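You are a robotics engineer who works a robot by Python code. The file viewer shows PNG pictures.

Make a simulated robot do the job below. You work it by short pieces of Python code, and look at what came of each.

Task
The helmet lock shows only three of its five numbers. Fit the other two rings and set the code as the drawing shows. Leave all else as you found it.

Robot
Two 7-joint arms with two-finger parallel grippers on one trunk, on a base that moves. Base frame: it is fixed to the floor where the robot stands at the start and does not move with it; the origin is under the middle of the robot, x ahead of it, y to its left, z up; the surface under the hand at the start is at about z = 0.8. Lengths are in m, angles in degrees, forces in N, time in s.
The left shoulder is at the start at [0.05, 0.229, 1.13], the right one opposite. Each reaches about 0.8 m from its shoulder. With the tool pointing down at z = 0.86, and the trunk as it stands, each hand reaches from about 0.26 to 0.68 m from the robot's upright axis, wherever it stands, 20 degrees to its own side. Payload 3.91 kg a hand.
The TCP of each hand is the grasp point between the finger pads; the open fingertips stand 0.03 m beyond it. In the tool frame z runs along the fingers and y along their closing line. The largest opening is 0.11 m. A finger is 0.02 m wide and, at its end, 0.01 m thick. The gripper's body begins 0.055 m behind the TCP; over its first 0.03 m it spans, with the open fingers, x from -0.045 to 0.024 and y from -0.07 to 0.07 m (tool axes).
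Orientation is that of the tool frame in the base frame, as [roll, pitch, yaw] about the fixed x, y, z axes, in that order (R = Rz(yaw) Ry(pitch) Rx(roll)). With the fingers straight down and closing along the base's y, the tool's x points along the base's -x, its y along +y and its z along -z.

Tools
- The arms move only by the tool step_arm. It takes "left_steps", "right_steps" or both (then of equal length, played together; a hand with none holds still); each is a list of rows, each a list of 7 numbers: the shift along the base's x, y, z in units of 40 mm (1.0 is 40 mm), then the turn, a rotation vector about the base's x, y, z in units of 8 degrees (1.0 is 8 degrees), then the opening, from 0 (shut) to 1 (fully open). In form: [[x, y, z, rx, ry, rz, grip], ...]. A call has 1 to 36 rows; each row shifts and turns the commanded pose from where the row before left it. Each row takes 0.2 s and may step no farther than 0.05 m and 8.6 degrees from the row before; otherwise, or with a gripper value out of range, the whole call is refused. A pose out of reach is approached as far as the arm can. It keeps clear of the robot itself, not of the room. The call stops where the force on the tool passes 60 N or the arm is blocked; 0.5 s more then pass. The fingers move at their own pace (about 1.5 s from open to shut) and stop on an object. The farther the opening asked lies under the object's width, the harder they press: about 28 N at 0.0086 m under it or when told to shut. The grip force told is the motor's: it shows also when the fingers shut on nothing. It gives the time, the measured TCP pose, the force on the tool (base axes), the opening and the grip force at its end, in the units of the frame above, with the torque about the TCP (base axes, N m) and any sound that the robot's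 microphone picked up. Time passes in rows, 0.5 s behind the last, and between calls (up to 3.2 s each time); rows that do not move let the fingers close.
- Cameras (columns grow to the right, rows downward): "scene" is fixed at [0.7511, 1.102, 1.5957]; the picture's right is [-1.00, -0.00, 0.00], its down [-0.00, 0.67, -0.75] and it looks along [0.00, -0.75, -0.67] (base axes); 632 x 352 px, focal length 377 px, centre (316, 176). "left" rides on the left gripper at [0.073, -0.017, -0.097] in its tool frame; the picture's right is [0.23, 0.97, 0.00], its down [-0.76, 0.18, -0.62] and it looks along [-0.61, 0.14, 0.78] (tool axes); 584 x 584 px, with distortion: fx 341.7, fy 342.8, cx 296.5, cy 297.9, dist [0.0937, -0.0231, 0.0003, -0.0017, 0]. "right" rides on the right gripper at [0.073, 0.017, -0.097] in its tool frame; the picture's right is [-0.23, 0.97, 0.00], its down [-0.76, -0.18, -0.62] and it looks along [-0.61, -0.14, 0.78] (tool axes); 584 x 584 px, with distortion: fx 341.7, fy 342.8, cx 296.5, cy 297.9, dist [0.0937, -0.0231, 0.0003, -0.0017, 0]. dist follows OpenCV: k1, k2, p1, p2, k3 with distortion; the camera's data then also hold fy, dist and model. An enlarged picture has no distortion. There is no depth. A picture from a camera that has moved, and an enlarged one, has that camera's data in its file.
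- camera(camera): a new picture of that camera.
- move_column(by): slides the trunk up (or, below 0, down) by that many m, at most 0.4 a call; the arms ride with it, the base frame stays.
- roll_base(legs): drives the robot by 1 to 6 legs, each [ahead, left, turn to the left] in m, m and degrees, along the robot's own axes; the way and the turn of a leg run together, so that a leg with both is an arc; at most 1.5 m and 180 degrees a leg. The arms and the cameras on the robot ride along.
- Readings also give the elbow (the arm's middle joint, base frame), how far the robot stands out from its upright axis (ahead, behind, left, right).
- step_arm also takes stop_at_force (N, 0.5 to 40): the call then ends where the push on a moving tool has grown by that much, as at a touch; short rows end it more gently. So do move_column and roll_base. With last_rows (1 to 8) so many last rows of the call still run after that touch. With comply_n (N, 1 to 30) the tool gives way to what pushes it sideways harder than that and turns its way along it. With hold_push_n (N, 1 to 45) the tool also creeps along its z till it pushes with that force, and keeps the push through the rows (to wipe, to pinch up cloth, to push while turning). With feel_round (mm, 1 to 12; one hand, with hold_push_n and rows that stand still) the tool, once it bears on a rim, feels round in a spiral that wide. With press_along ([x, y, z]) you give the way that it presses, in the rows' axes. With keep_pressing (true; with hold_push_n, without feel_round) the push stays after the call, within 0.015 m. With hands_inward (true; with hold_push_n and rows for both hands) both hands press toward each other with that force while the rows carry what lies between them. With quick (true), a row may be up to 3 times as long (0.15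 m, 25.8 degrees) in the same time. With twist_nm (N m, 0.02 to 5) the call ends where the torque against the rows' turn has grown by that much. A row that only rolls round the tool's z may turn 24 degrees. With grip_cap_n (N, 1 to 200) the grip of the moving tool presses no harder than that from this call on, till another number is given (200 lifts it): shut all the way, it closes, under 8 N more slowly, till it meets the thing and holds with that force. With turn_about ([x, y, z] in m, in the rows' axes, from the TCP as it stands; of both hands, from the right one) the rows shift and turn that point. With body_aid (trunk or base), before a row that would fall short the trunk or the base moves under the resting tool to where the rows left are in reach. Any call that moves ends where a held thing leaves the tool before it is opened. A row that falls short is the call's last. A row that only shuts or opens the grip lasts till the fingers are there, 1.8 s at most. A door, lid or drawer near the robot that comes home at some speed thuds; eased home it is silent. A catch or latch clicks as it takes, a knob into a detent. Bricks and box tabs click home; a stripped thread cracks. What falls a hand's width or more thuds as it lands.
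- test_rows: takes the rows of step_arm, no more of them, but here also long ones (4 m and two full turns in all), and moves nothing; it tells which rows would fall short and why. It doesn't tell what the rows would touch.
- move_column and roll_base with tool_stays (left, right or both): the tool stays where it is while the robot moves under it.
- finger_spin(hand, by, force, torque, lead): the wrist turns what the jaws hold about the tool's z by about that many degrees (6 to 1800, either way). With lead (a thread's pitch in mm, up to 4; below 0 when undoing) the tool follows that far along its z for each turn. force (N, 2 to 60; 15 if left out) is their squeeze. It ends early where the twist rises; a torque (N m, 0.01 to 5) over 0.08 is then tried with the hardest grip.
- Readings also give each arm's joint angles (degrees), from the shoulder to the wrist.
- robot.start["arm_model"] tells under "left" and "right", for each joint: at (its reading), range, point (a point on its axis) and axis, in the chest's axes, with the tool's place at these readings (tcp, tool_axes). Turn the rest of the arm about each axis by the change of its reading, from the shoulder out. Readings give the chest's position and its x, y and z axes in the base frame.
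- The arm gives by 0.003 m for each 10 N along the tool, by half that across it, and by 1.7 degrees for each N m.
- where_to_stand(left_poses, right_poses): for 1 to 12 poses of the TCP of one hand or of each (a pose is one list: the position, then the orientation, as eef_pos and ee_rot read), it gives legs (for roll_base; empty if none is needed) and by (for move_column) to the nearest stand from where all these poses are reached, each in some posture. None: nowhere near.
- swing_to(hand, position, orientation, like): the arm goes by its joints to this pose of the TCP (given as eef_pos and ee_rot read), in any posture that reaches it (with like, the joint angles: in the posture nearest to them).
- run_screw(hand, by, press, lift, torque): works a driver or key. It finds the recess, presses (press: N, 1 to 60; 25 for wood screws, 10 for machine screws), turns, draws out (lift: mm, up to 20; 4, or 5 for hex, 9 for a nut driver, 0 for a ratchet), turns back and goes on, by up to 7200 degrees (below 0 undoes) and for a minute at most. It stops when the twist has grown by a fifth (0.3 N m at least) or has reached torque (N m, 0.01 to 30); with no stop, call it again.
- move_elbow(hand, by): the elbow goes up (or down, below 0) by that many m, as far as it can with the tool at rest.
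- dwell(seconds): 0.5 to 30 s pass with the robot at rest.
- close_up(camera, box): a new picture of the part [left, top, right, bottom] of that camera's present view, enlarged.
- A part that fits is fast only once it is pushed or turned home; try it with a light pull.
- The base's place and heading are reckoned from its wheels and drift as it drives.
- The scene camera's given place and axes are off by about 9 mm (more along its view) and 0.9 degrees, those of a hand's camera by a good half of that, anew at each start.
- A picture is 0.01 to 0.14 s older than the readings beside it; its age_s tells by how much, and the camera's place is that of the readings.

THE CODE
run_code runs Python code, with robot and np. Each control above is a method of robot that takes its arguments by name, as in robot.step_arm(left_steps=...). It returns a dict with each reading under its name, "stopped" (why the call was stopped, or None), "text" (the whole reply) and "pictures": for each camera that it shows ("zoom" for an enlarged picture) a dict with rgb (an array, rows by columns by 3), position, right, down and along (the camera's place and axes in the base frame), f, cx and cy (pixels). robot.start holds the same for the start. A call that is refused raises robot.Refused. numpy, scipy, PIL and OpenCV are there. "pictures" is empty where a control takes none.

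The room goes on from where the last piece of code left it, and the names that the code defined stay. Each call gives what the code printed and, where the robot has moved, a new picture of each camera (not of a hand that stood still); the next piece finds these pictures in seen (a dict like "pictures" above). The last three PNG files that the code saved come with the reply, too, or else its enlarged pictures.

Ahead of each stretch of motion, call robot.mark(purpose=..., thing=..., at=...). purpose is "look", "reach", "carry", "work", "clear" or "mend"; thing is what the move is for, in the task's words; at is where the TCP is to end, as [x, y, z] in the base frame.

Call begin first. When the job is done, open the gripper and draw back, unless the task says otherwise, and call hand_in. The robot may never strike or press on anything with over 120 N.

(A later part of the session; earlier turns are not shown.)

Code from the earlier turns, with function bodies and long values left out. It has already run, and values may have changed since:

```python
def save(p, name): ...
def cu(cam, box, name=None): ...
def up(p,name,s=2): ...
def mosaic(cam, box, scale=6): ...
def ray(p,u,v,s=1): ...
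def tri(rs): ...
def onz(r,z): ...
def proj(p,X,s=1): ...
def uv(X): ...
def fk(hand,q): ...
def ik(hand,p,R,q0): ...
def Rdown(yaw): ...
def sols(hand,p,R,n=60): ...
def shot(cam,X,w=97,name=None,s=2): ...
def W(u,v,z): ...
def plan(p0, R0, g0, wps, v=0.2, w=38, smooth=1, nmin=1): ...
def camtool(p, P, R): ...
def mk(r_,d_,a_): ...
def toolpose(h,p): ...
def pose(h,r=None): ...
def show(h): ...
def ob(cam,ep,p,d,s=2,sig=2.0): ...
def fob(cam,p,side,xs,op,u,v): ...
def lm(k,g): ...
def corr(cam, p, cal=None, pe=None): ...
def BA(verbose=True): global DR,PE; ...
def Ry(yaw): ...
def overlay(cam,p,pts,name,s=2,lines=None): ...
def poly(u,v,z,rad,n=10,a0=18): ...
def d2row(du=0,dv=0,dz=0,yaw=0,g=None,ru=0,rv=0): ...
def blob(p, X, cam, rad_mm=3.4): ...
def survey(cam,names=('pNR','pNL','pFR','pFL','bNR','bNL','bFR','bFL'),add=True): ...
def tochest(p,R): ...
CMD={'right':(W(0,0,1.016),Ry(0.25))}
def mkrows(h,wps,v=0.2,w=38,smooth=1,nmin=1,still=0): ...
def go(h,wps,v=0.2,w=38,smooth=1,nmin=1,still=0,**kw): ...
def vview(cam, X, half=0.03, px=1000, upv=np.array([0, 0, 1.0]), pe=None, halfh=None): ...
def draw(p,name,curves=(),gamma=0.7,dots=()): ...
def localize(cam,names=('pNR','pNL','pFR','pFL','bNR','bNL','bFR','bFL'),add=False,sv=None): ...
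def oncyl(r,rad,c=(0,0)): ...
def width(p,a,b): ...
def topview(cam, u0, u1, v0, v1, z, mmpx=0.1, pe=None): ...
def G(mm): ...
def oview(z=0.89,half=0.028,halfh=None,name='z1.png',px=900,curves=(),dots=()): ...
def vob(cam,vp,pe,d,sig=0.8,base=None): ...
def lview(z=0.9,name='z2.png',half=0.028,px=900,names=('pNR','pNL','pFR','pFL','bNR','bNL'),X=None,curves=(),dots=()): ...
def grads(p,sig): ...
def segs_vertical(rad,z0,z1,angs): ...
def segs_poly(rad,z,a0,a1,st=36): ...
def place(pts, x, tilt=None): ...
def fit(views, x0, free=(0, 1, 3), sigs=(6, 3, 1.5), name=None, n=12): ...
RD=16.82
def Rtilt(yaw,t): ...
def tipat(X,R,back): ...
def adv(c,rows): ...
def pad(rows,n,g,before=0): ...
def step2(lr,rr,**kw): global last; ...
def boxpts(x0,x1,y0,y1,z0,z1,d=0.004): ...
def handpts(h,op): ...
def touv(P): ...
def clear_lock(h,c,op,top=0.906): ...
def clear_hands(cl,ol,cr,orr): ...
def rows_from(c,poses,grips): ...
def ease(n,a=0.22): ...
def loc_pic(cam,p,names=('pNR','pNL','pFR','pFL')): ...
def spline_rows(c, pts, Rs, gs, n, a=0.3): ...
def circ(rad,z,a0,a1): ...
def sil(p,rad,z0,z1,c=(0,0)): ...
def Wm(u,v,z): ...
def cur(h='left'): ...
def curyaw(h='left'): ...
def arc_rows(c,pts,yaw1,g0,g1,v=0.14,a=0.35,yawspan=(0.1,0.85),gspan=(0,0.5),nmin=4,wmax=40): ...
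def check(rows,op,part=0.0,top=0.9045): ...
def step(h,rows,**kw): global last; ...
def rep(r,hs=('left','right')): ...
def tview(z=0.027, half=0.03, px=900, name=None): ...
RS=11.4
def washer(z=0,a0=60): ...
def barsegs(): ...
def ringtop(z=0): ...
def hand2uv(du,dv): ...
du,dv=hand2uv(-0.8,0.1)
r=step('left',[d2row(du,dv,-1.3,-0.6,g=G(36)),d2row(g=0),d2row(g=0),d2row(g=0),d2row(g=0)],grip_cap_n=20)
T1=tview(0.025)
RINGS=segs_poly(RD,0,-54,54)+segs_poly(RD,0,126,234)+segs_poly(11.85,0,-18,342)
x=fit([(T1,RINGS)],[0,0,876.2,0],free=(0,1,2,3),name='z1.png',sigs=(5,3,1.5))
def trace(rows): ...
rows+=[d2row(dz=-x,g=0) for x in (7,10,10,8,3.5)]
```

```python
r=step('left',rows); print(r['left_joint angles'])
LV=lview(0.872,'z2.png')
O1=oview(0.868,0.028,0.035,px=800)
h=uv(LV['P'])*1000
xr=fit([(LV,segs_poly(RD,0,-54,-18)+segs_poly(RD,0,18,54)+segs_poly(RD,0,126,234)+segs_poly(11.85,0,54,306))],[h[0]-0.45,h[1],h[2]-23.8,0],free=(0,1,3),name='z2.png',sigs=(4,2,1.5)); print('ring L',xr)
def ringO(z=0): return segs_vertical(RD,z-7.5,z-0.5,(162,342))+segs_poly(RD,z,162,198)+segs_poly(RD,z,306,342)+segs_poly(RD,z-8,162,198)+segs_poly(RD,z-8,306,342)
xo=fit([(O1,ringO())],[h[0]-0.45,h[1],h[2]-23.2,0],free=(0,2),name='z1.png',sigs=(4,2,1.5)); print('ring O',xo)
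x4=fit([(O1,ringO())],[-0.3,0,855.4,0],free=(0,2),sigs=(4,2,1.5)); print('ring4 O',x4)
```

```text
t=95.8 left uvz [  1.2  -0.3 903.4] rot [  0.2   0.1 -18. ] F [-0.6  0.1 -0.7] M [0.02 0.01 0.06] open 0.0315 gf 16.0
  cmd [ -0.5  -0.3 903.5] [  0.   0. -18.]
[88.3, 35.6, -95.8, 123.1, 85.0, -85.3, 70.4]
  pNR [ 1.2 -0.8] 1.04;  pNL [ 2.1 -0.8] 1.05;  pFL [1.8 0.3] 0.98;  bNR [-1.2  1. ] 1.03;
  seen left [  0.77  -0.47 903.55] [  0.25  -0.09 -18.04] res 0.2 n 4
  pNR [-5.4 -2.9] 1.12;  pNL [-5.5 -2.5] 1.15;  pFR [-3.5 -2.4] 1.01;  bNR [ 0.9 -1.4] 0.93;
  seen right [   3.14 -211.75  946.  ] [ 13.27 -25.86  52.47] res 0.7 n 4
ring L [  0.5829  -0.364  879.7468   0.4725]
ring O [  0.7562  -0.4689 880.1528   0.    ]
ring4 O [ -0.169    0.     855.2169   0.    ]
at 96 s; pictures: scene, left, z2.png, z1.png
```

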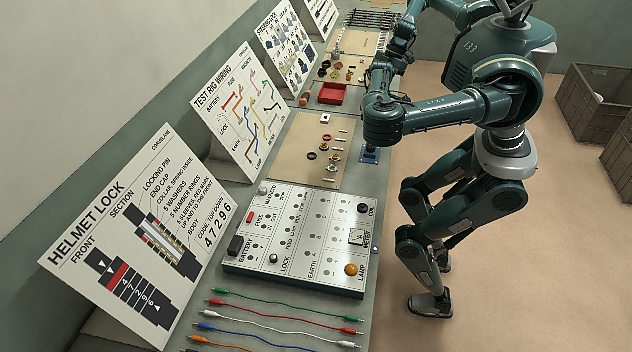

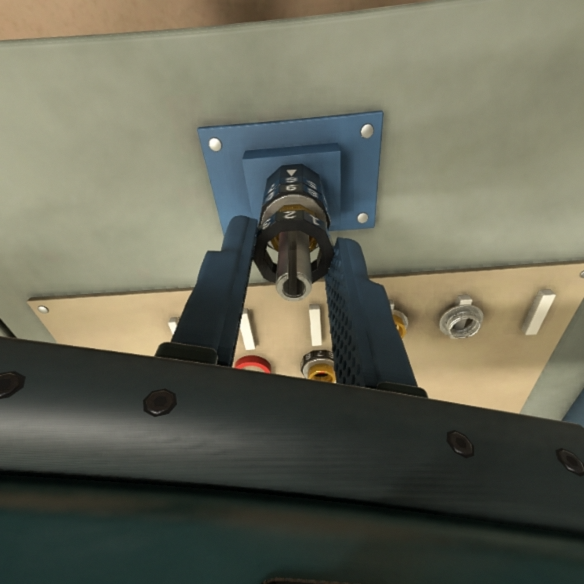

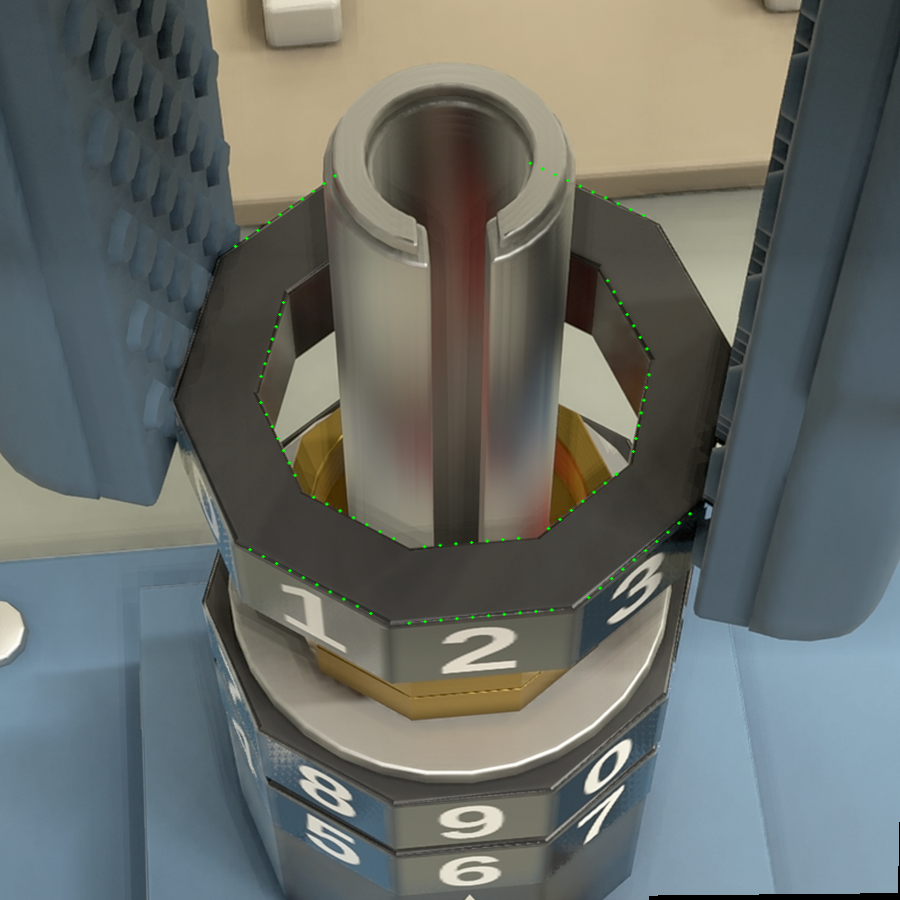

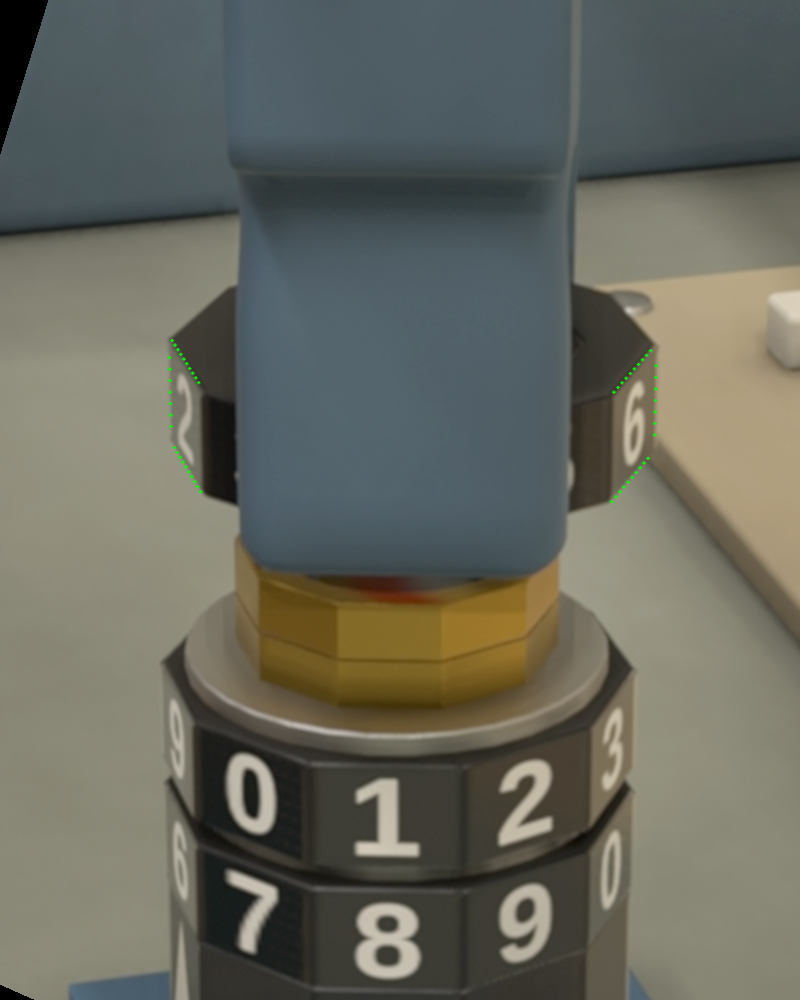

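```python
def meas_ring(dz=23.8,zc=0.868,hand=(-0.45,0)):
    global LV,O1
    LV=lview(zc+0.004,'z2.png'); O1=oview(zc,0.028,0.035,px=800)
    h=uv(LV['P'])*1000
    xr=fit([(LV,segs_poly(RD,0,18,54)+segs_poly(RD,0,306,342)+segs_poly(RD,0,126,234)+segs_poly(11.85,0,54,306))],[h[0]+hand[0],h[1]+hand[1],h[2]-dz,0],free=(0,1,3),name='z2.png',sigs=(4,2,1.5)); print('ring L',xr)
    xo=fit([(O1,ringO())],[xr[0],xr[1],h[2]-dz+0.5,0],free=(0,2),name='z1.png',sigs=(4,2,1.5)); print('ring O',xo)
    return xr,xo
r=step('left',[d2row(-0.7,0.25,-2,g=0),d2row(-0.3,0.12,-2,g=0),d2row(dz=-1.3,g=0)])
xr,xo=meas_ring()
```

```text
t=96.8 left uvz [  0.2   0.6 896.7] rot [  0.2   0.1 -18. ] F [ 0.5 -0.1  0. ] M [ 0.02  0.02 -0.03] open 0.0315 gf 16.7
  cmd [ -1.5    0.07 898.2 ] [  0.   0. -18.]
  pNR [-8.  11.3] 1.04;  pNL [-6.9 10.7] 1.04;  pFL [-5.3 10.2] 0.98;  bNR [-5.2  9.6] 1.03;
  seen left [ -0.94   0.34 897.72] [  0.25  -0.05 -18.03] res 0.3 n 4
  pNR [-5.2 -2.5] 1.11;  pNL [-5.2 -2.1] 1.14;  pFR [-3.5 -1.9] 1.01;  bNR [ 0.8 -0.9] 0.93;
  seen right [   3.15 -211.73  946.03] [ 13.27 -25.86  52.46] res 0.8 n 4
ring L [ -1.139    0.4434 873.9244   0.4473]
ring O [ -0.9154   0.4434 874.1625   0.    ]
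at 97 s; pictures: scene, left, z2.png, z1.png
```

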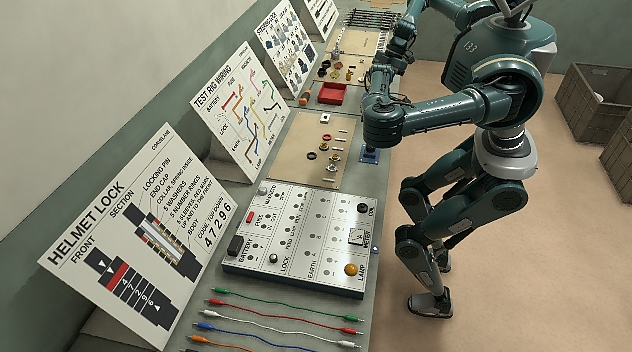

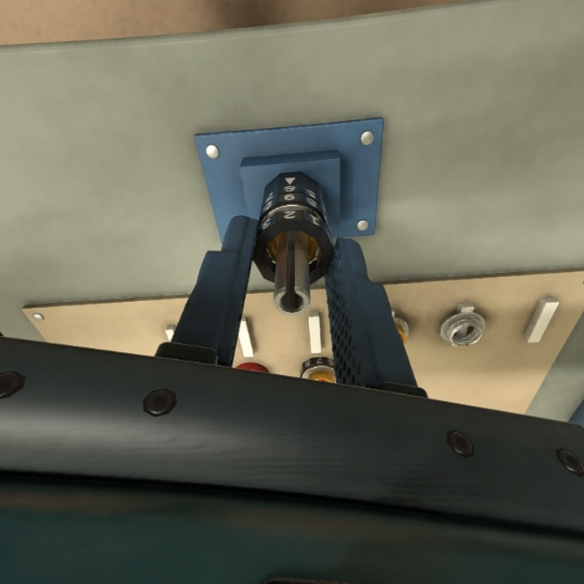

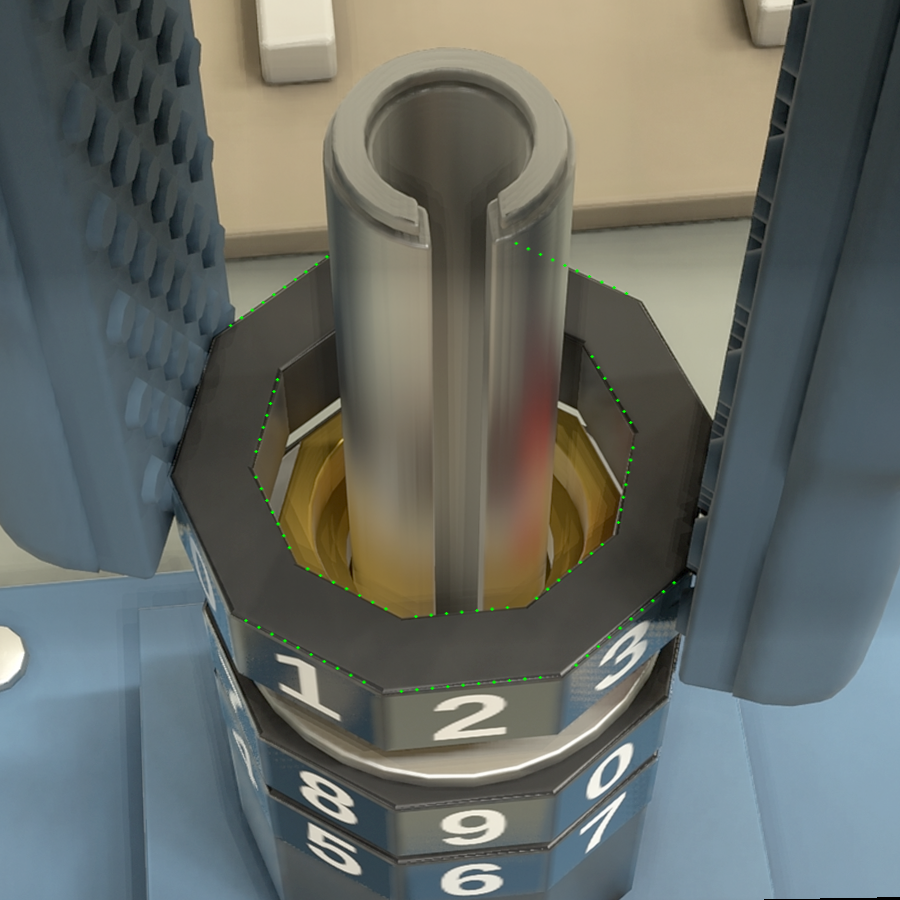

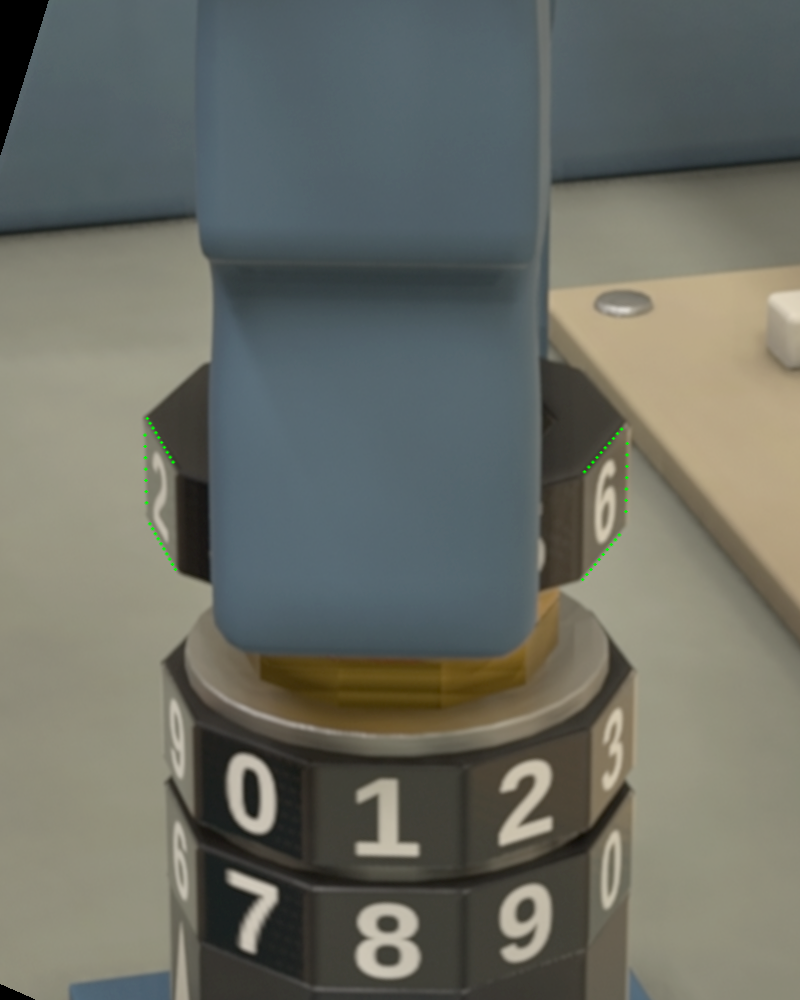

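```python
r=step('left',[d2row(0.3,-0.2,-0.3,g=0)])
xr,xo=meas_ring()
```

```text
t=97.4 left uvz [  0.9  -1.  898.3] rot [  0.2   0.1 -18. ] F [-0.7 -0.1  0.1] M [-0.02 -0.01  0.  ] open 0.0315 gf 16.1
  cmd [ -1.2   -0.13 897.9 ] [  0.   0. -18.]
  pNR [5.1 3.2] 1.05;  pNL [9.3 4.6] 1.05;  pFL [7.3 6.3] 0.99;
  seen left [  0.08   0.16 898.  ] [  0.24  -0.09 -18.07] res 0.4 n 3
  pNR [-5.4 -2.8] 1.12;  pNL [-5.6 -2.3] 1.14;  pFR [-3.4 -2.2] 1.0;  bNR [ 1.  -1.2] 0.93;
  seen right [   3.18 -211.78  945.99] [ 13.28 -25.86  52.47] res 0.8 n 4
ring L [ -0.1043   0.3305 874.1978   0.4224]
ring O [  0.0947   0.3305 874.3857   0.    ]
at 97 s; pictures: scene, z2.png, z1.png
```

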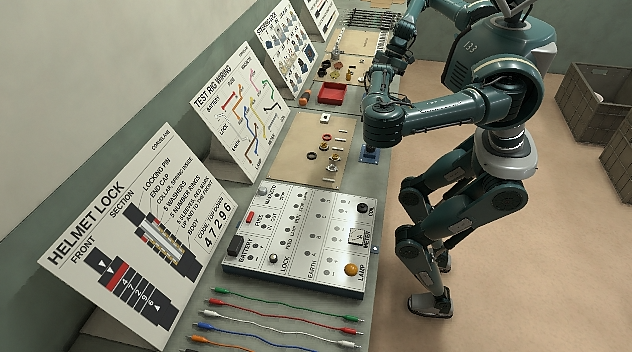

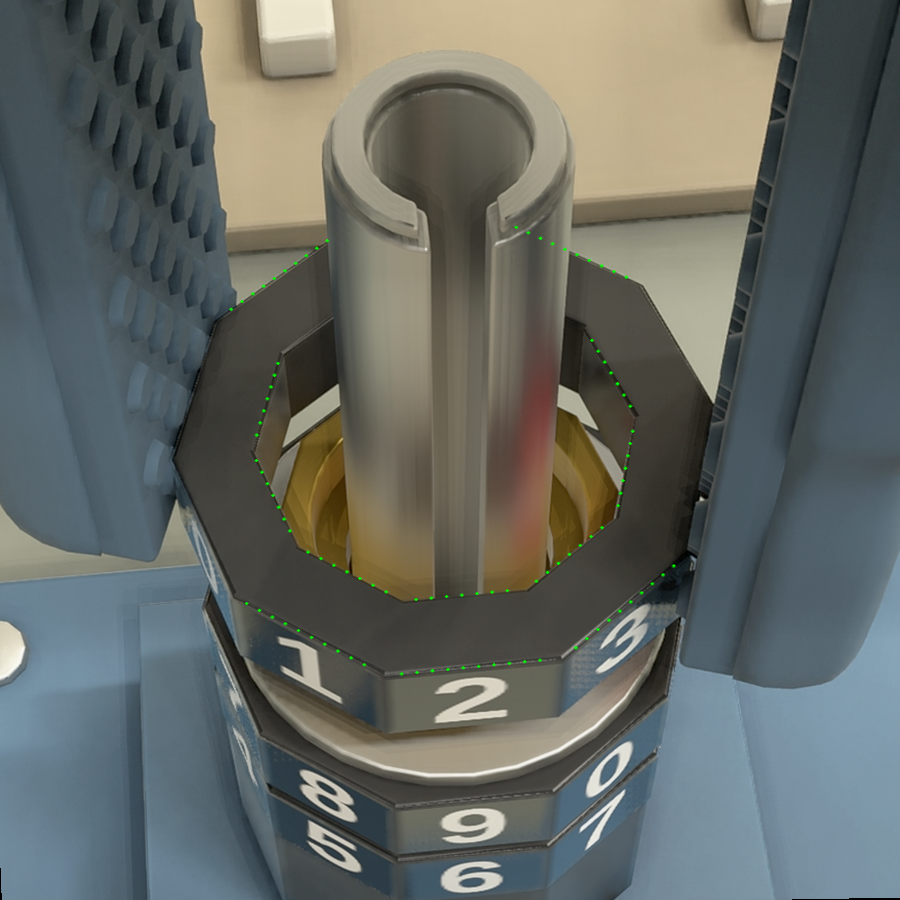

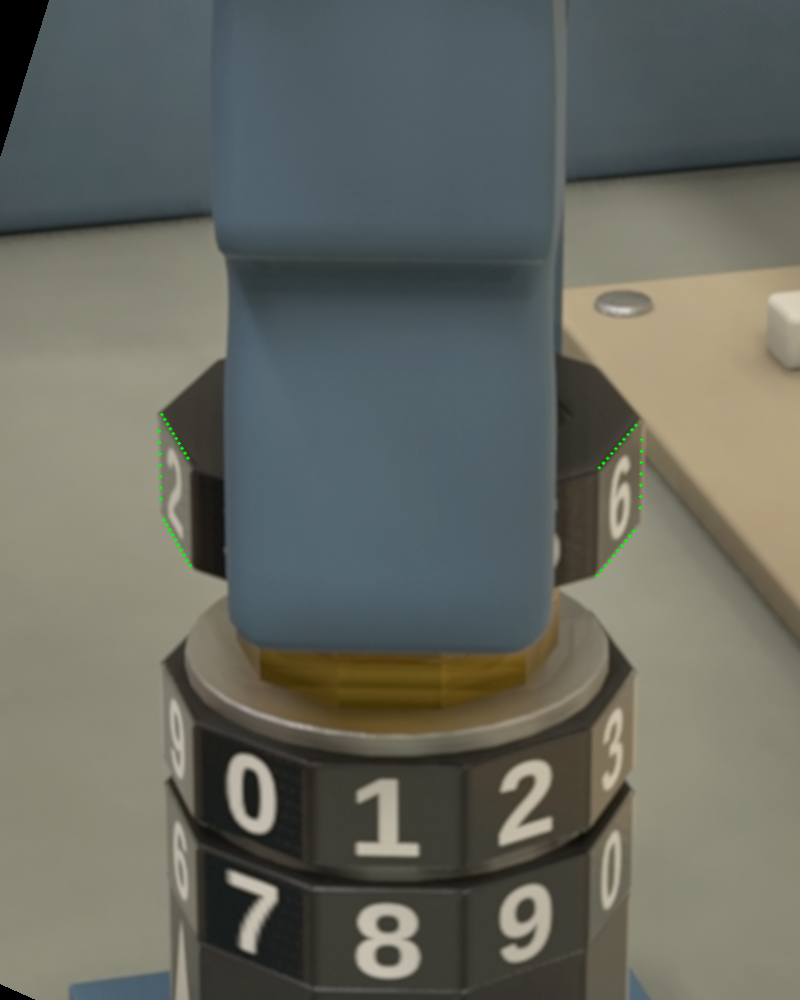

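```python
r=step('left',[d2row(-0.05,-0.25,-1.0,g=0)]+[d2row(dz=-1.3,g=0)]*8,stop_at_force=3)
xr,xo=meas_ring(zc=0.862)
```

```text
t=98.6 left uvz [  0.7  -0.9 895.3] rot [  0.2   0.1 -18. ] F [-1.1 -0.3  0.5] M [0.02 0.   0.  ] open 0.0315 gf 16.6
  !! ["stopped in row 3 (left hand): the force on the tool changed by as much as was asked; the commanded pose now lies on the row's line, as far along as the tool got"]
  cmd [ -1.25  -0.38 896.02] [  0.   0. -18.]
  pNR [-2.8  5.9] 1.04;  pNL [-2.1  6.8] 1.05;  pFL [-2.3  6. ] 0.98;  bNR [-4.4  4.7] 1.04;
  seen left [  0.3    0.16 896.24] [  0.17  -0.   -18.05] res 0.1 n 4
  pNR [-5.5 -3. ] 1.12;  pNL [-5.5 -2.5] 1.15;  pFR [-3.4 -2.4] 1.0;  bNR [ 0.8 -1.4] 0.93;
  seen right [   3.15 -211.74  946.01] [ 13.27 -25.85  52.46] res 0.7 n 4
ring L [ -0.0172   0.1689 872.4412   1.3168]
ring O [  0.1591   0.1689 872.7019   0.    ]
at 99 s; pictures: scene, z2.png, z1.png
```

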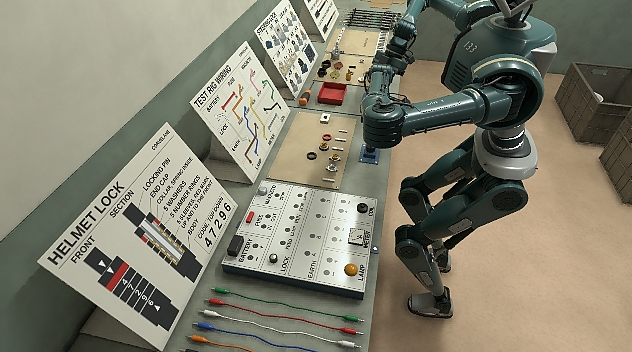

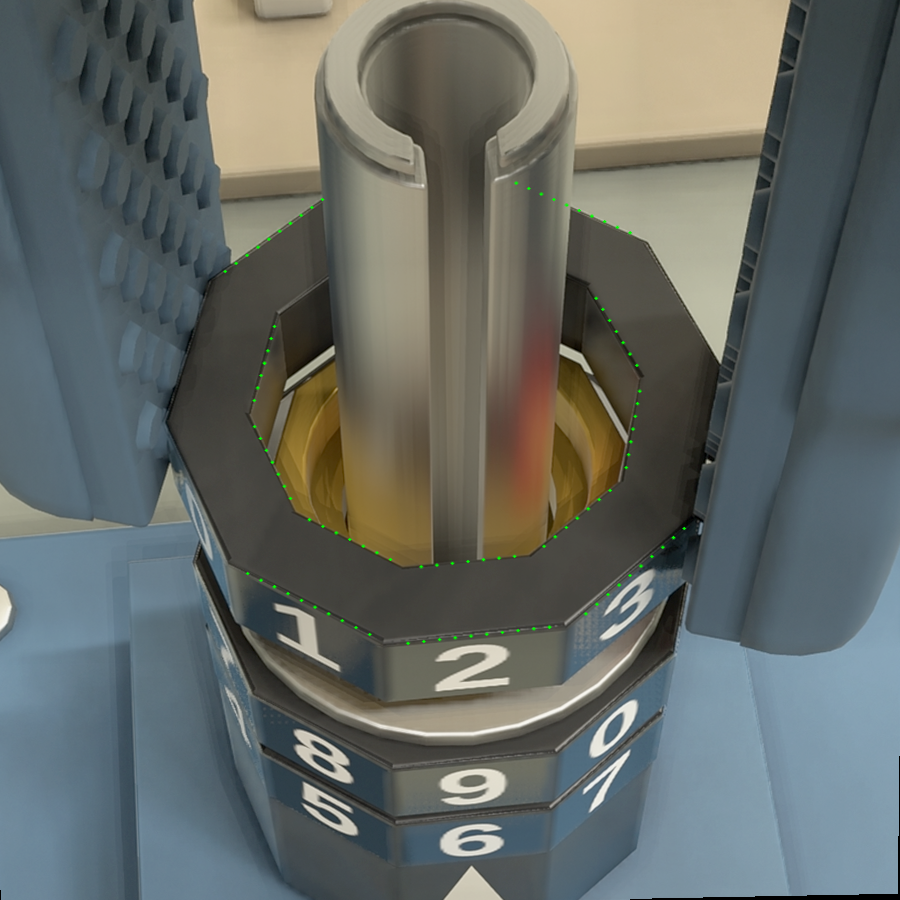

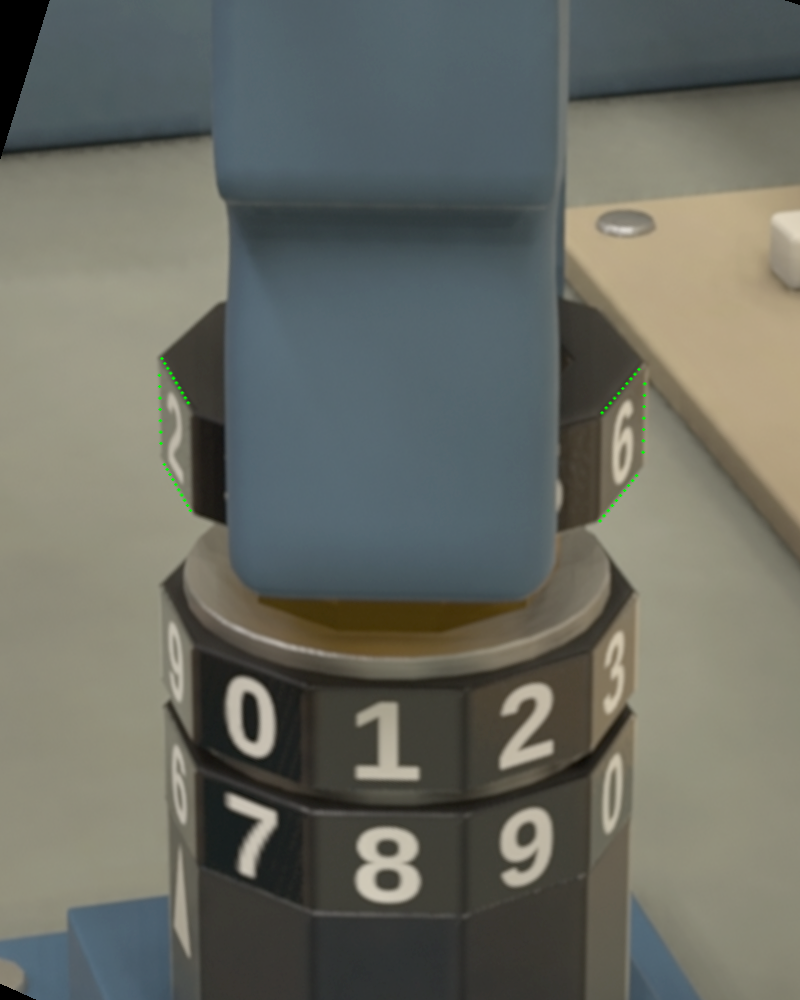

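```python
r=step('left',[d2row(-0.15,-0.1,-0.4,-0.3,g=0),d2row(-0.2,-0.05,-0.2,g=0),d2row(0,0,-0.5,g=0)]+[d2row(dz=-1.4,g=0)]*6,stop_at_force=4)
xr,xo=meas_ring(zc=0.862)
```

```text
t=100.4 left uvz [ -0.3   0.1 895. ] rot [  0.2   0.1 -18. ] F [-0.5  0.5  0.5] M [-0.02 -0.    0.02] open 0.0315 gf 16.3
  !! ["stopped in row 5 (left hand): the force on the tool changed by as much as was asked; the commanded pose now lies on the row's line, as far along as the tool got"]
  cmd [ -1.6   -0.53 895.98] [  0.    0.  -18.3]
  pNR [-12.1   3.4] 1.04;  pNL [-8.3  3.2] 1.05;  pFL [-7.1  5.1] 0.98;  bNR [-11.2   5.3] 1.04;
  seen left [ -0.44  -0.8  895.98] [  0.26  -0.09 -18.04] res 0.4 n 4
  pNR [-4.9 -3. ] 1.11;  pNL [-5.  -2.4] 1.15;  pFR [-3.2 -2.4] 1.0;  bNR [ 1.1 -1.5] 0.93;
  seen right [   3.12 -211.75  946.06] [ 13.27 -25.86  52.46] res 0.8 n 4
ring L [ -0.6305  -0.6935 872.1816   0.4889]
ring O [ -0.4041  -0.6935 872.4166   0.    ]
at 101 s; pictures: scene, z2.png, z1.png
```

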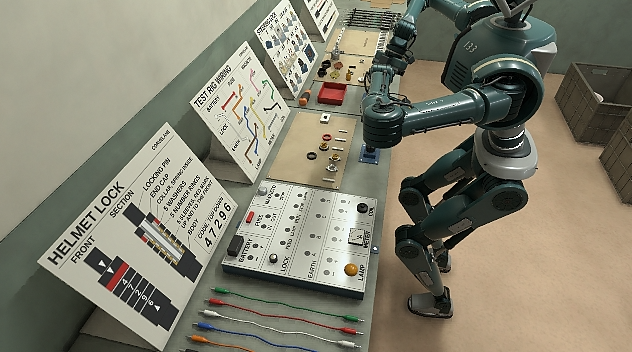

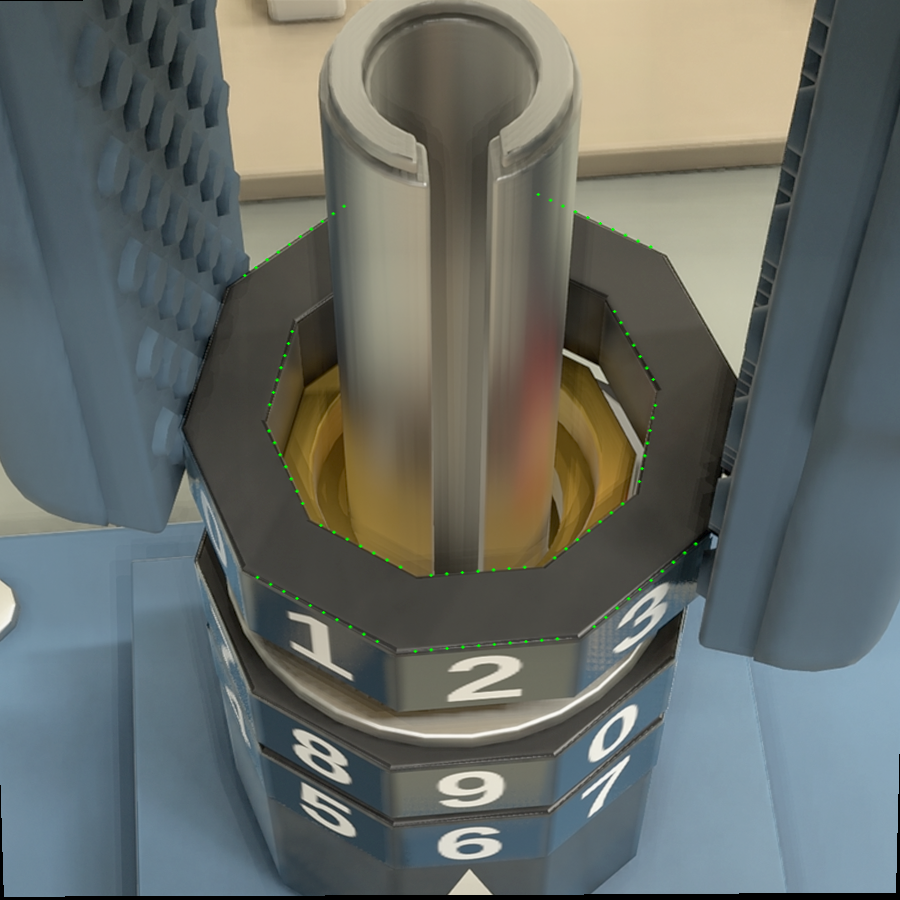

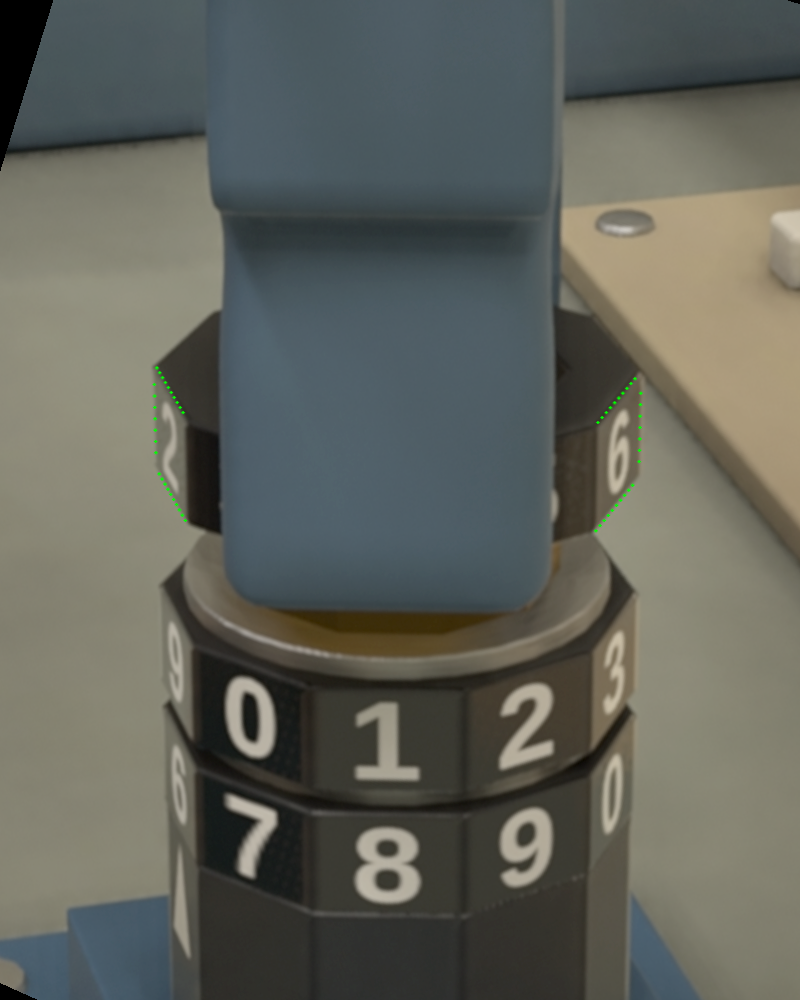

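```python
def wiggle(c,rad=0.5,n=6,a0=0,turns=1,g=0):
    # rows from the present aim to the centre c (u,v), round a small circle, and back to c
    p=cur()[:2]; pts=[np.array(c)]+[np.array(c)+rad*np.array([np.cos(a),np.sin(a)]) for a in np.radians(a0)+np.arange(int(n*turns))*2*np.pi/n]+[np.array(c)]
    rows=[]
    for q in pts: rows.append(d2row(*(q-p),g=g)); p=q
    return rows
def resync(P):
    c=cur(); CMD['left']=(Wm(c[0],c[1],uv(P)[2]*1000),CMD['left'][1])
r=step('left',wiggle((-1.3,0.0),0.5,6,90),hold_push_n=2)
xr,xo=meas_ring(zc=0.862); resync(LV['P'])
```

```text
t=102.5 left uvz [  0.3  -1.  890.6] rot [  0.2   0.1 -18. ] F [-0.7  0.2 -0.4] M [ 0.02 -0.02 -0.01] open 0.0315 gf 16.2
  cmd [ -1.3   -0.   895.98] [  0.    0.  -18.3]
  pNR [-3.5  0. ] 1.03;  pNL [-5.4  0.8] 1.03;  pFL [-4.5  0.2] 0.98;  bNR [-1.5 -2.3] 1.03;
  seen left [ -0.    -0.36 890.69] [  0.19  -0.06 -18.06] res 0.2 n 4
  pNR [-5.3 -3.5] 1.11;  pNL [-5.3 -2.8] 1.14;  pFR [-3.5 -2.8] 1.01;  bNR [ 0.8 -2. ] 0.93;
  seen right [   3.1  -211.72  946.05] [ 13.26 -25.86  52.46] res 0.8 n 4
ring L [ -0.2129  -0.2159 866.8861   0.3173]
ring O [ -0.0445  -0.2159 867.1102   0.    ]
at 102 s; pictures: scene, left, z2.png, z1.png
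```

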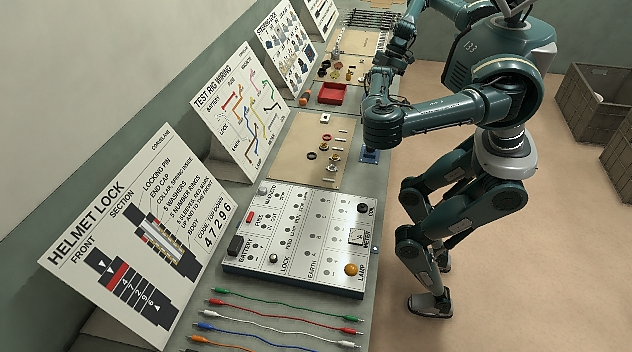

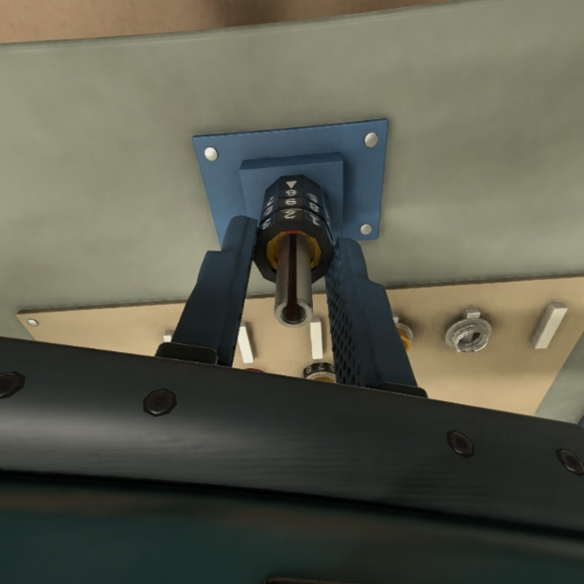

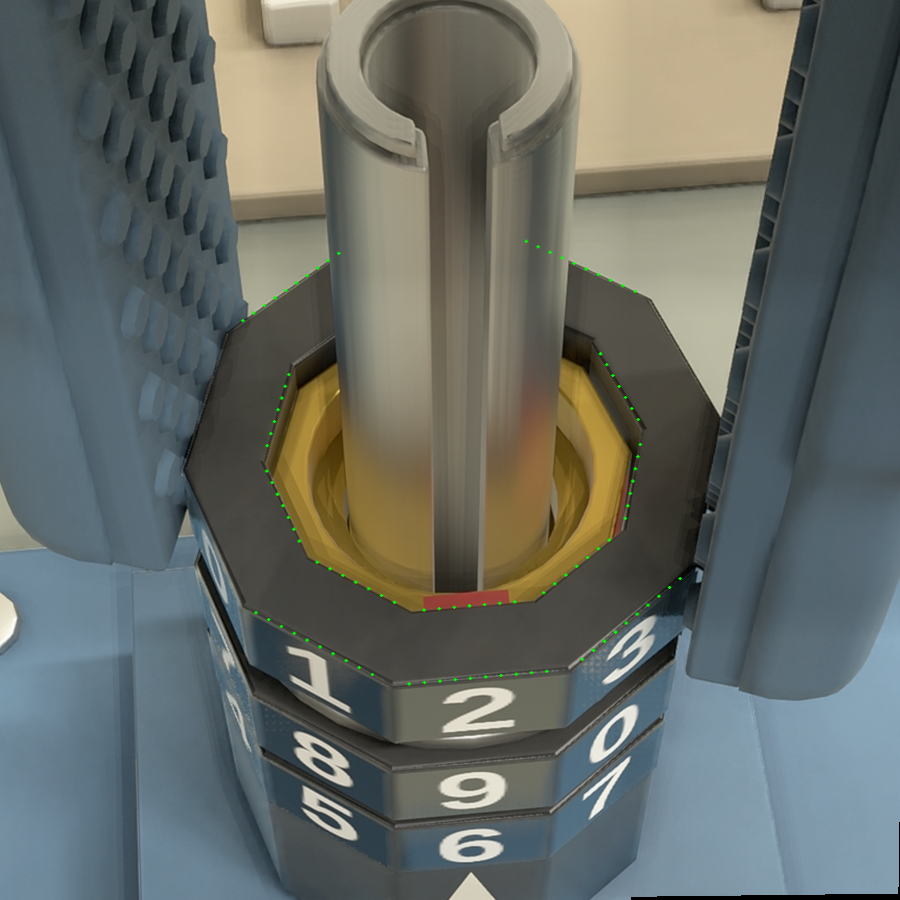

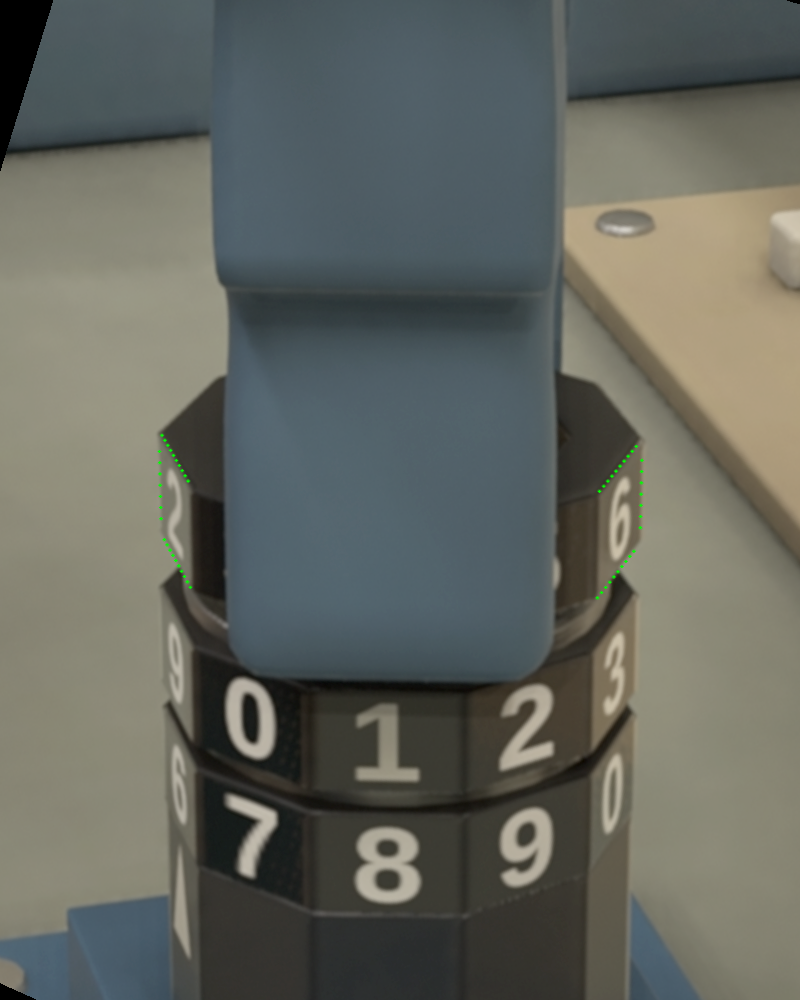

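```python
r=step('left',[d2row(dz=-1.1,g=0)]*3,stop_at_force=3)
xr,xo=meas_ring(zc=0.862); resync(LV['P'])
```

```text
t=103.9 left uvz [ -0.4  -0.1 888.6] rot [  0.2   0.1 -18. ] F [ 0.2 -0.5 -0.1] M [-0.01 -0.    0.03] open 0.0315 gf 16.5
  !! ["stopped in row 3 (left hand): the force on the tool changed by as much as was asked; the commanded pose now lies on the row's line, as far along as the tool got"]
  cmd [ -1.3   -0.   888.63] [  0.    0.  -18.3]
  pNR [ 2.4 -4.2] 1.04;  pNL [ 5.8 -5.5] 1.05;  pFL [ 5.5 -2.7] 0.99;  bNR [ 2.3 -1. ] 1.01;
  seen left [ -0.06  -0.61 888.31] [  0.23  -0.05 -18.05] res 0.3 n 4
  pNR [-5.1 -3.2] 1.12;  pNL [-5.2 -2.6] 1.15;  pFR [-3.3 -2.5] 1.01;  bNR [ 1.1 -1.6] 0.92;
  seen right [   3.09 -211.76  945.99] [ 13.27 -25.86  52.46] res 0.8 n 4
ring L [ -0.3797  -0.5968 864.5063   1.5882]
ring O [ -0.1351  -0.5968 864.6574   0.    ]
at 104 s; pictures: scene, z2.png, z1.png
```

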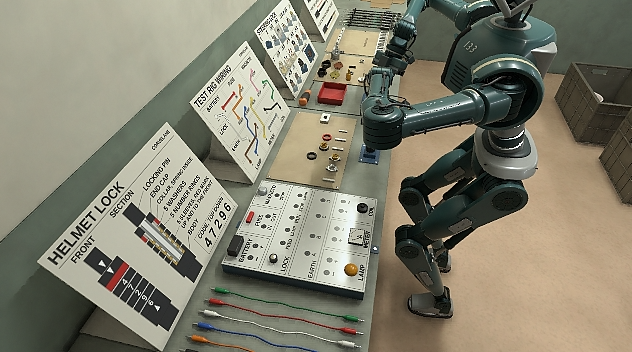

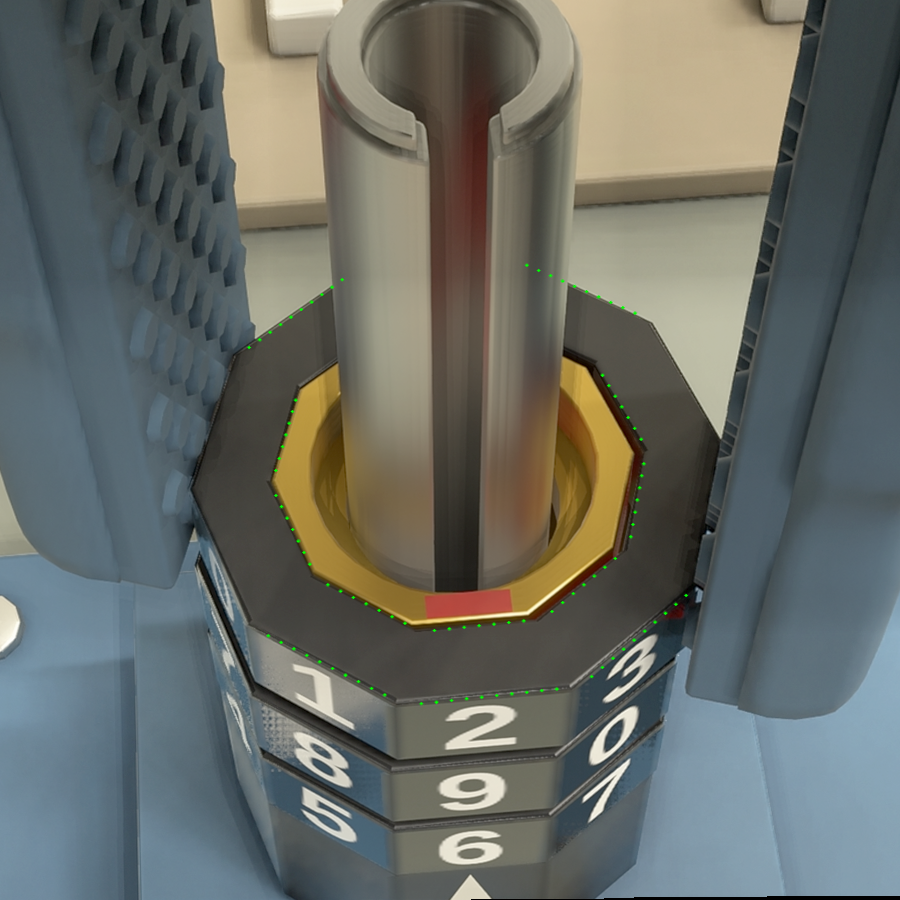

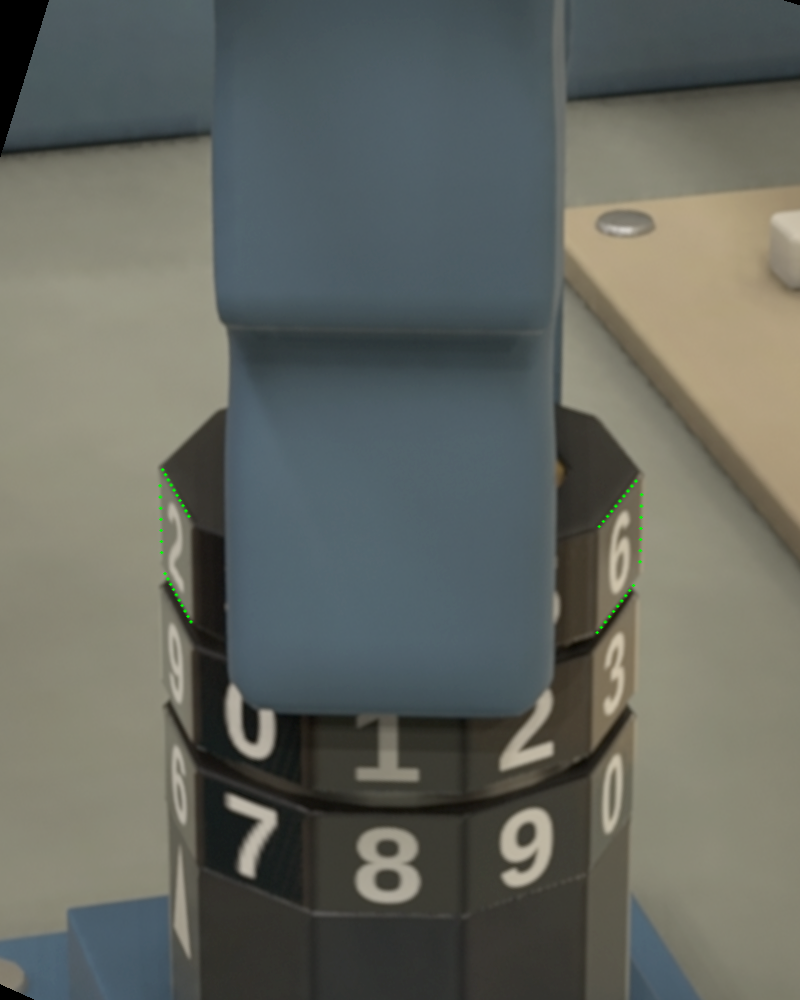

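```python
robot.mark(purpose='reach',thing='third washer with the second sleeve',at=list(Wm(106.8,59.3,840.2)))
rows=[d2row(g=G(38)),d2row(g=G(43))]
rows+=arc_rows(CMD['left'],[(-1.3,0,930),(-1.3,0,958),(55,30,950),(106.6,59.3,895),(106.6,59.3,865),(106.6,59.3,840.3)],-18,G(43),G(43),v=0.2,a=0.3)
m=check(rows,0.043); trace(rows); assert m[0]>3
r=step('left',rows)
T1=tview(0.025)
xb=fit([(T1,barsegs())],[0.3,0.1,870.5,0],free=(0,1,2),sigs=(4,2.5,1.5),name='z2.png'); print('bar',xb)
xs=fit([(T1,segs_poly(RS,0,-18,342))],[0,0.3,880.4,1],free=(0,1,2,3),name='z1.png'); print('S2',xs)
xs=fit([(T1,segs_poly(RS,0,-18,342))],[0,0.3,880.4,1],free=(0,1,3)); print('S2',xs)
print('W3',fit([(T1,washer(0,60))],[0,0,872.4,0],free=(0,1),sigs=(4,3,1.5)))
```

```text
clear lock,stand,bench,panel,hands,part [ 4.3 39.3  5.3 89.1 96.1 18.4] rows 11
[[-1, 0, 888], [-1, 0, 888], [-1, 0, 896], [-1, 0, 918], [4, 3, 953], [39, 22, 951], [71, 39, 932], [96, 53, 904], [107, 59, 870], [107, 59, 848], [107, 59, 840]]
t=106.7 left uvz [109.   58.7 839.3] rot [  0.2   0.2 -18. ] F [0.1 0.1 0. ] M [ 0.   -0.01 -0.01] open 0.0433 gf 0.0
  cmd [106.6  59.3 840.3] [ -0.   0. -18.]
bar [ -0.2961   0.093  870.9816   0.    ]
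S2 [ -0.3521   0.3938 880.4893   0.238 ]
S2 [ -0.3032   0.39   880.4      0.275 ]
W3 [ -0.1788  -0.0647 872.4      0.    ]
at 107 s; pictures: scene, left, z2.png, z1.png
```

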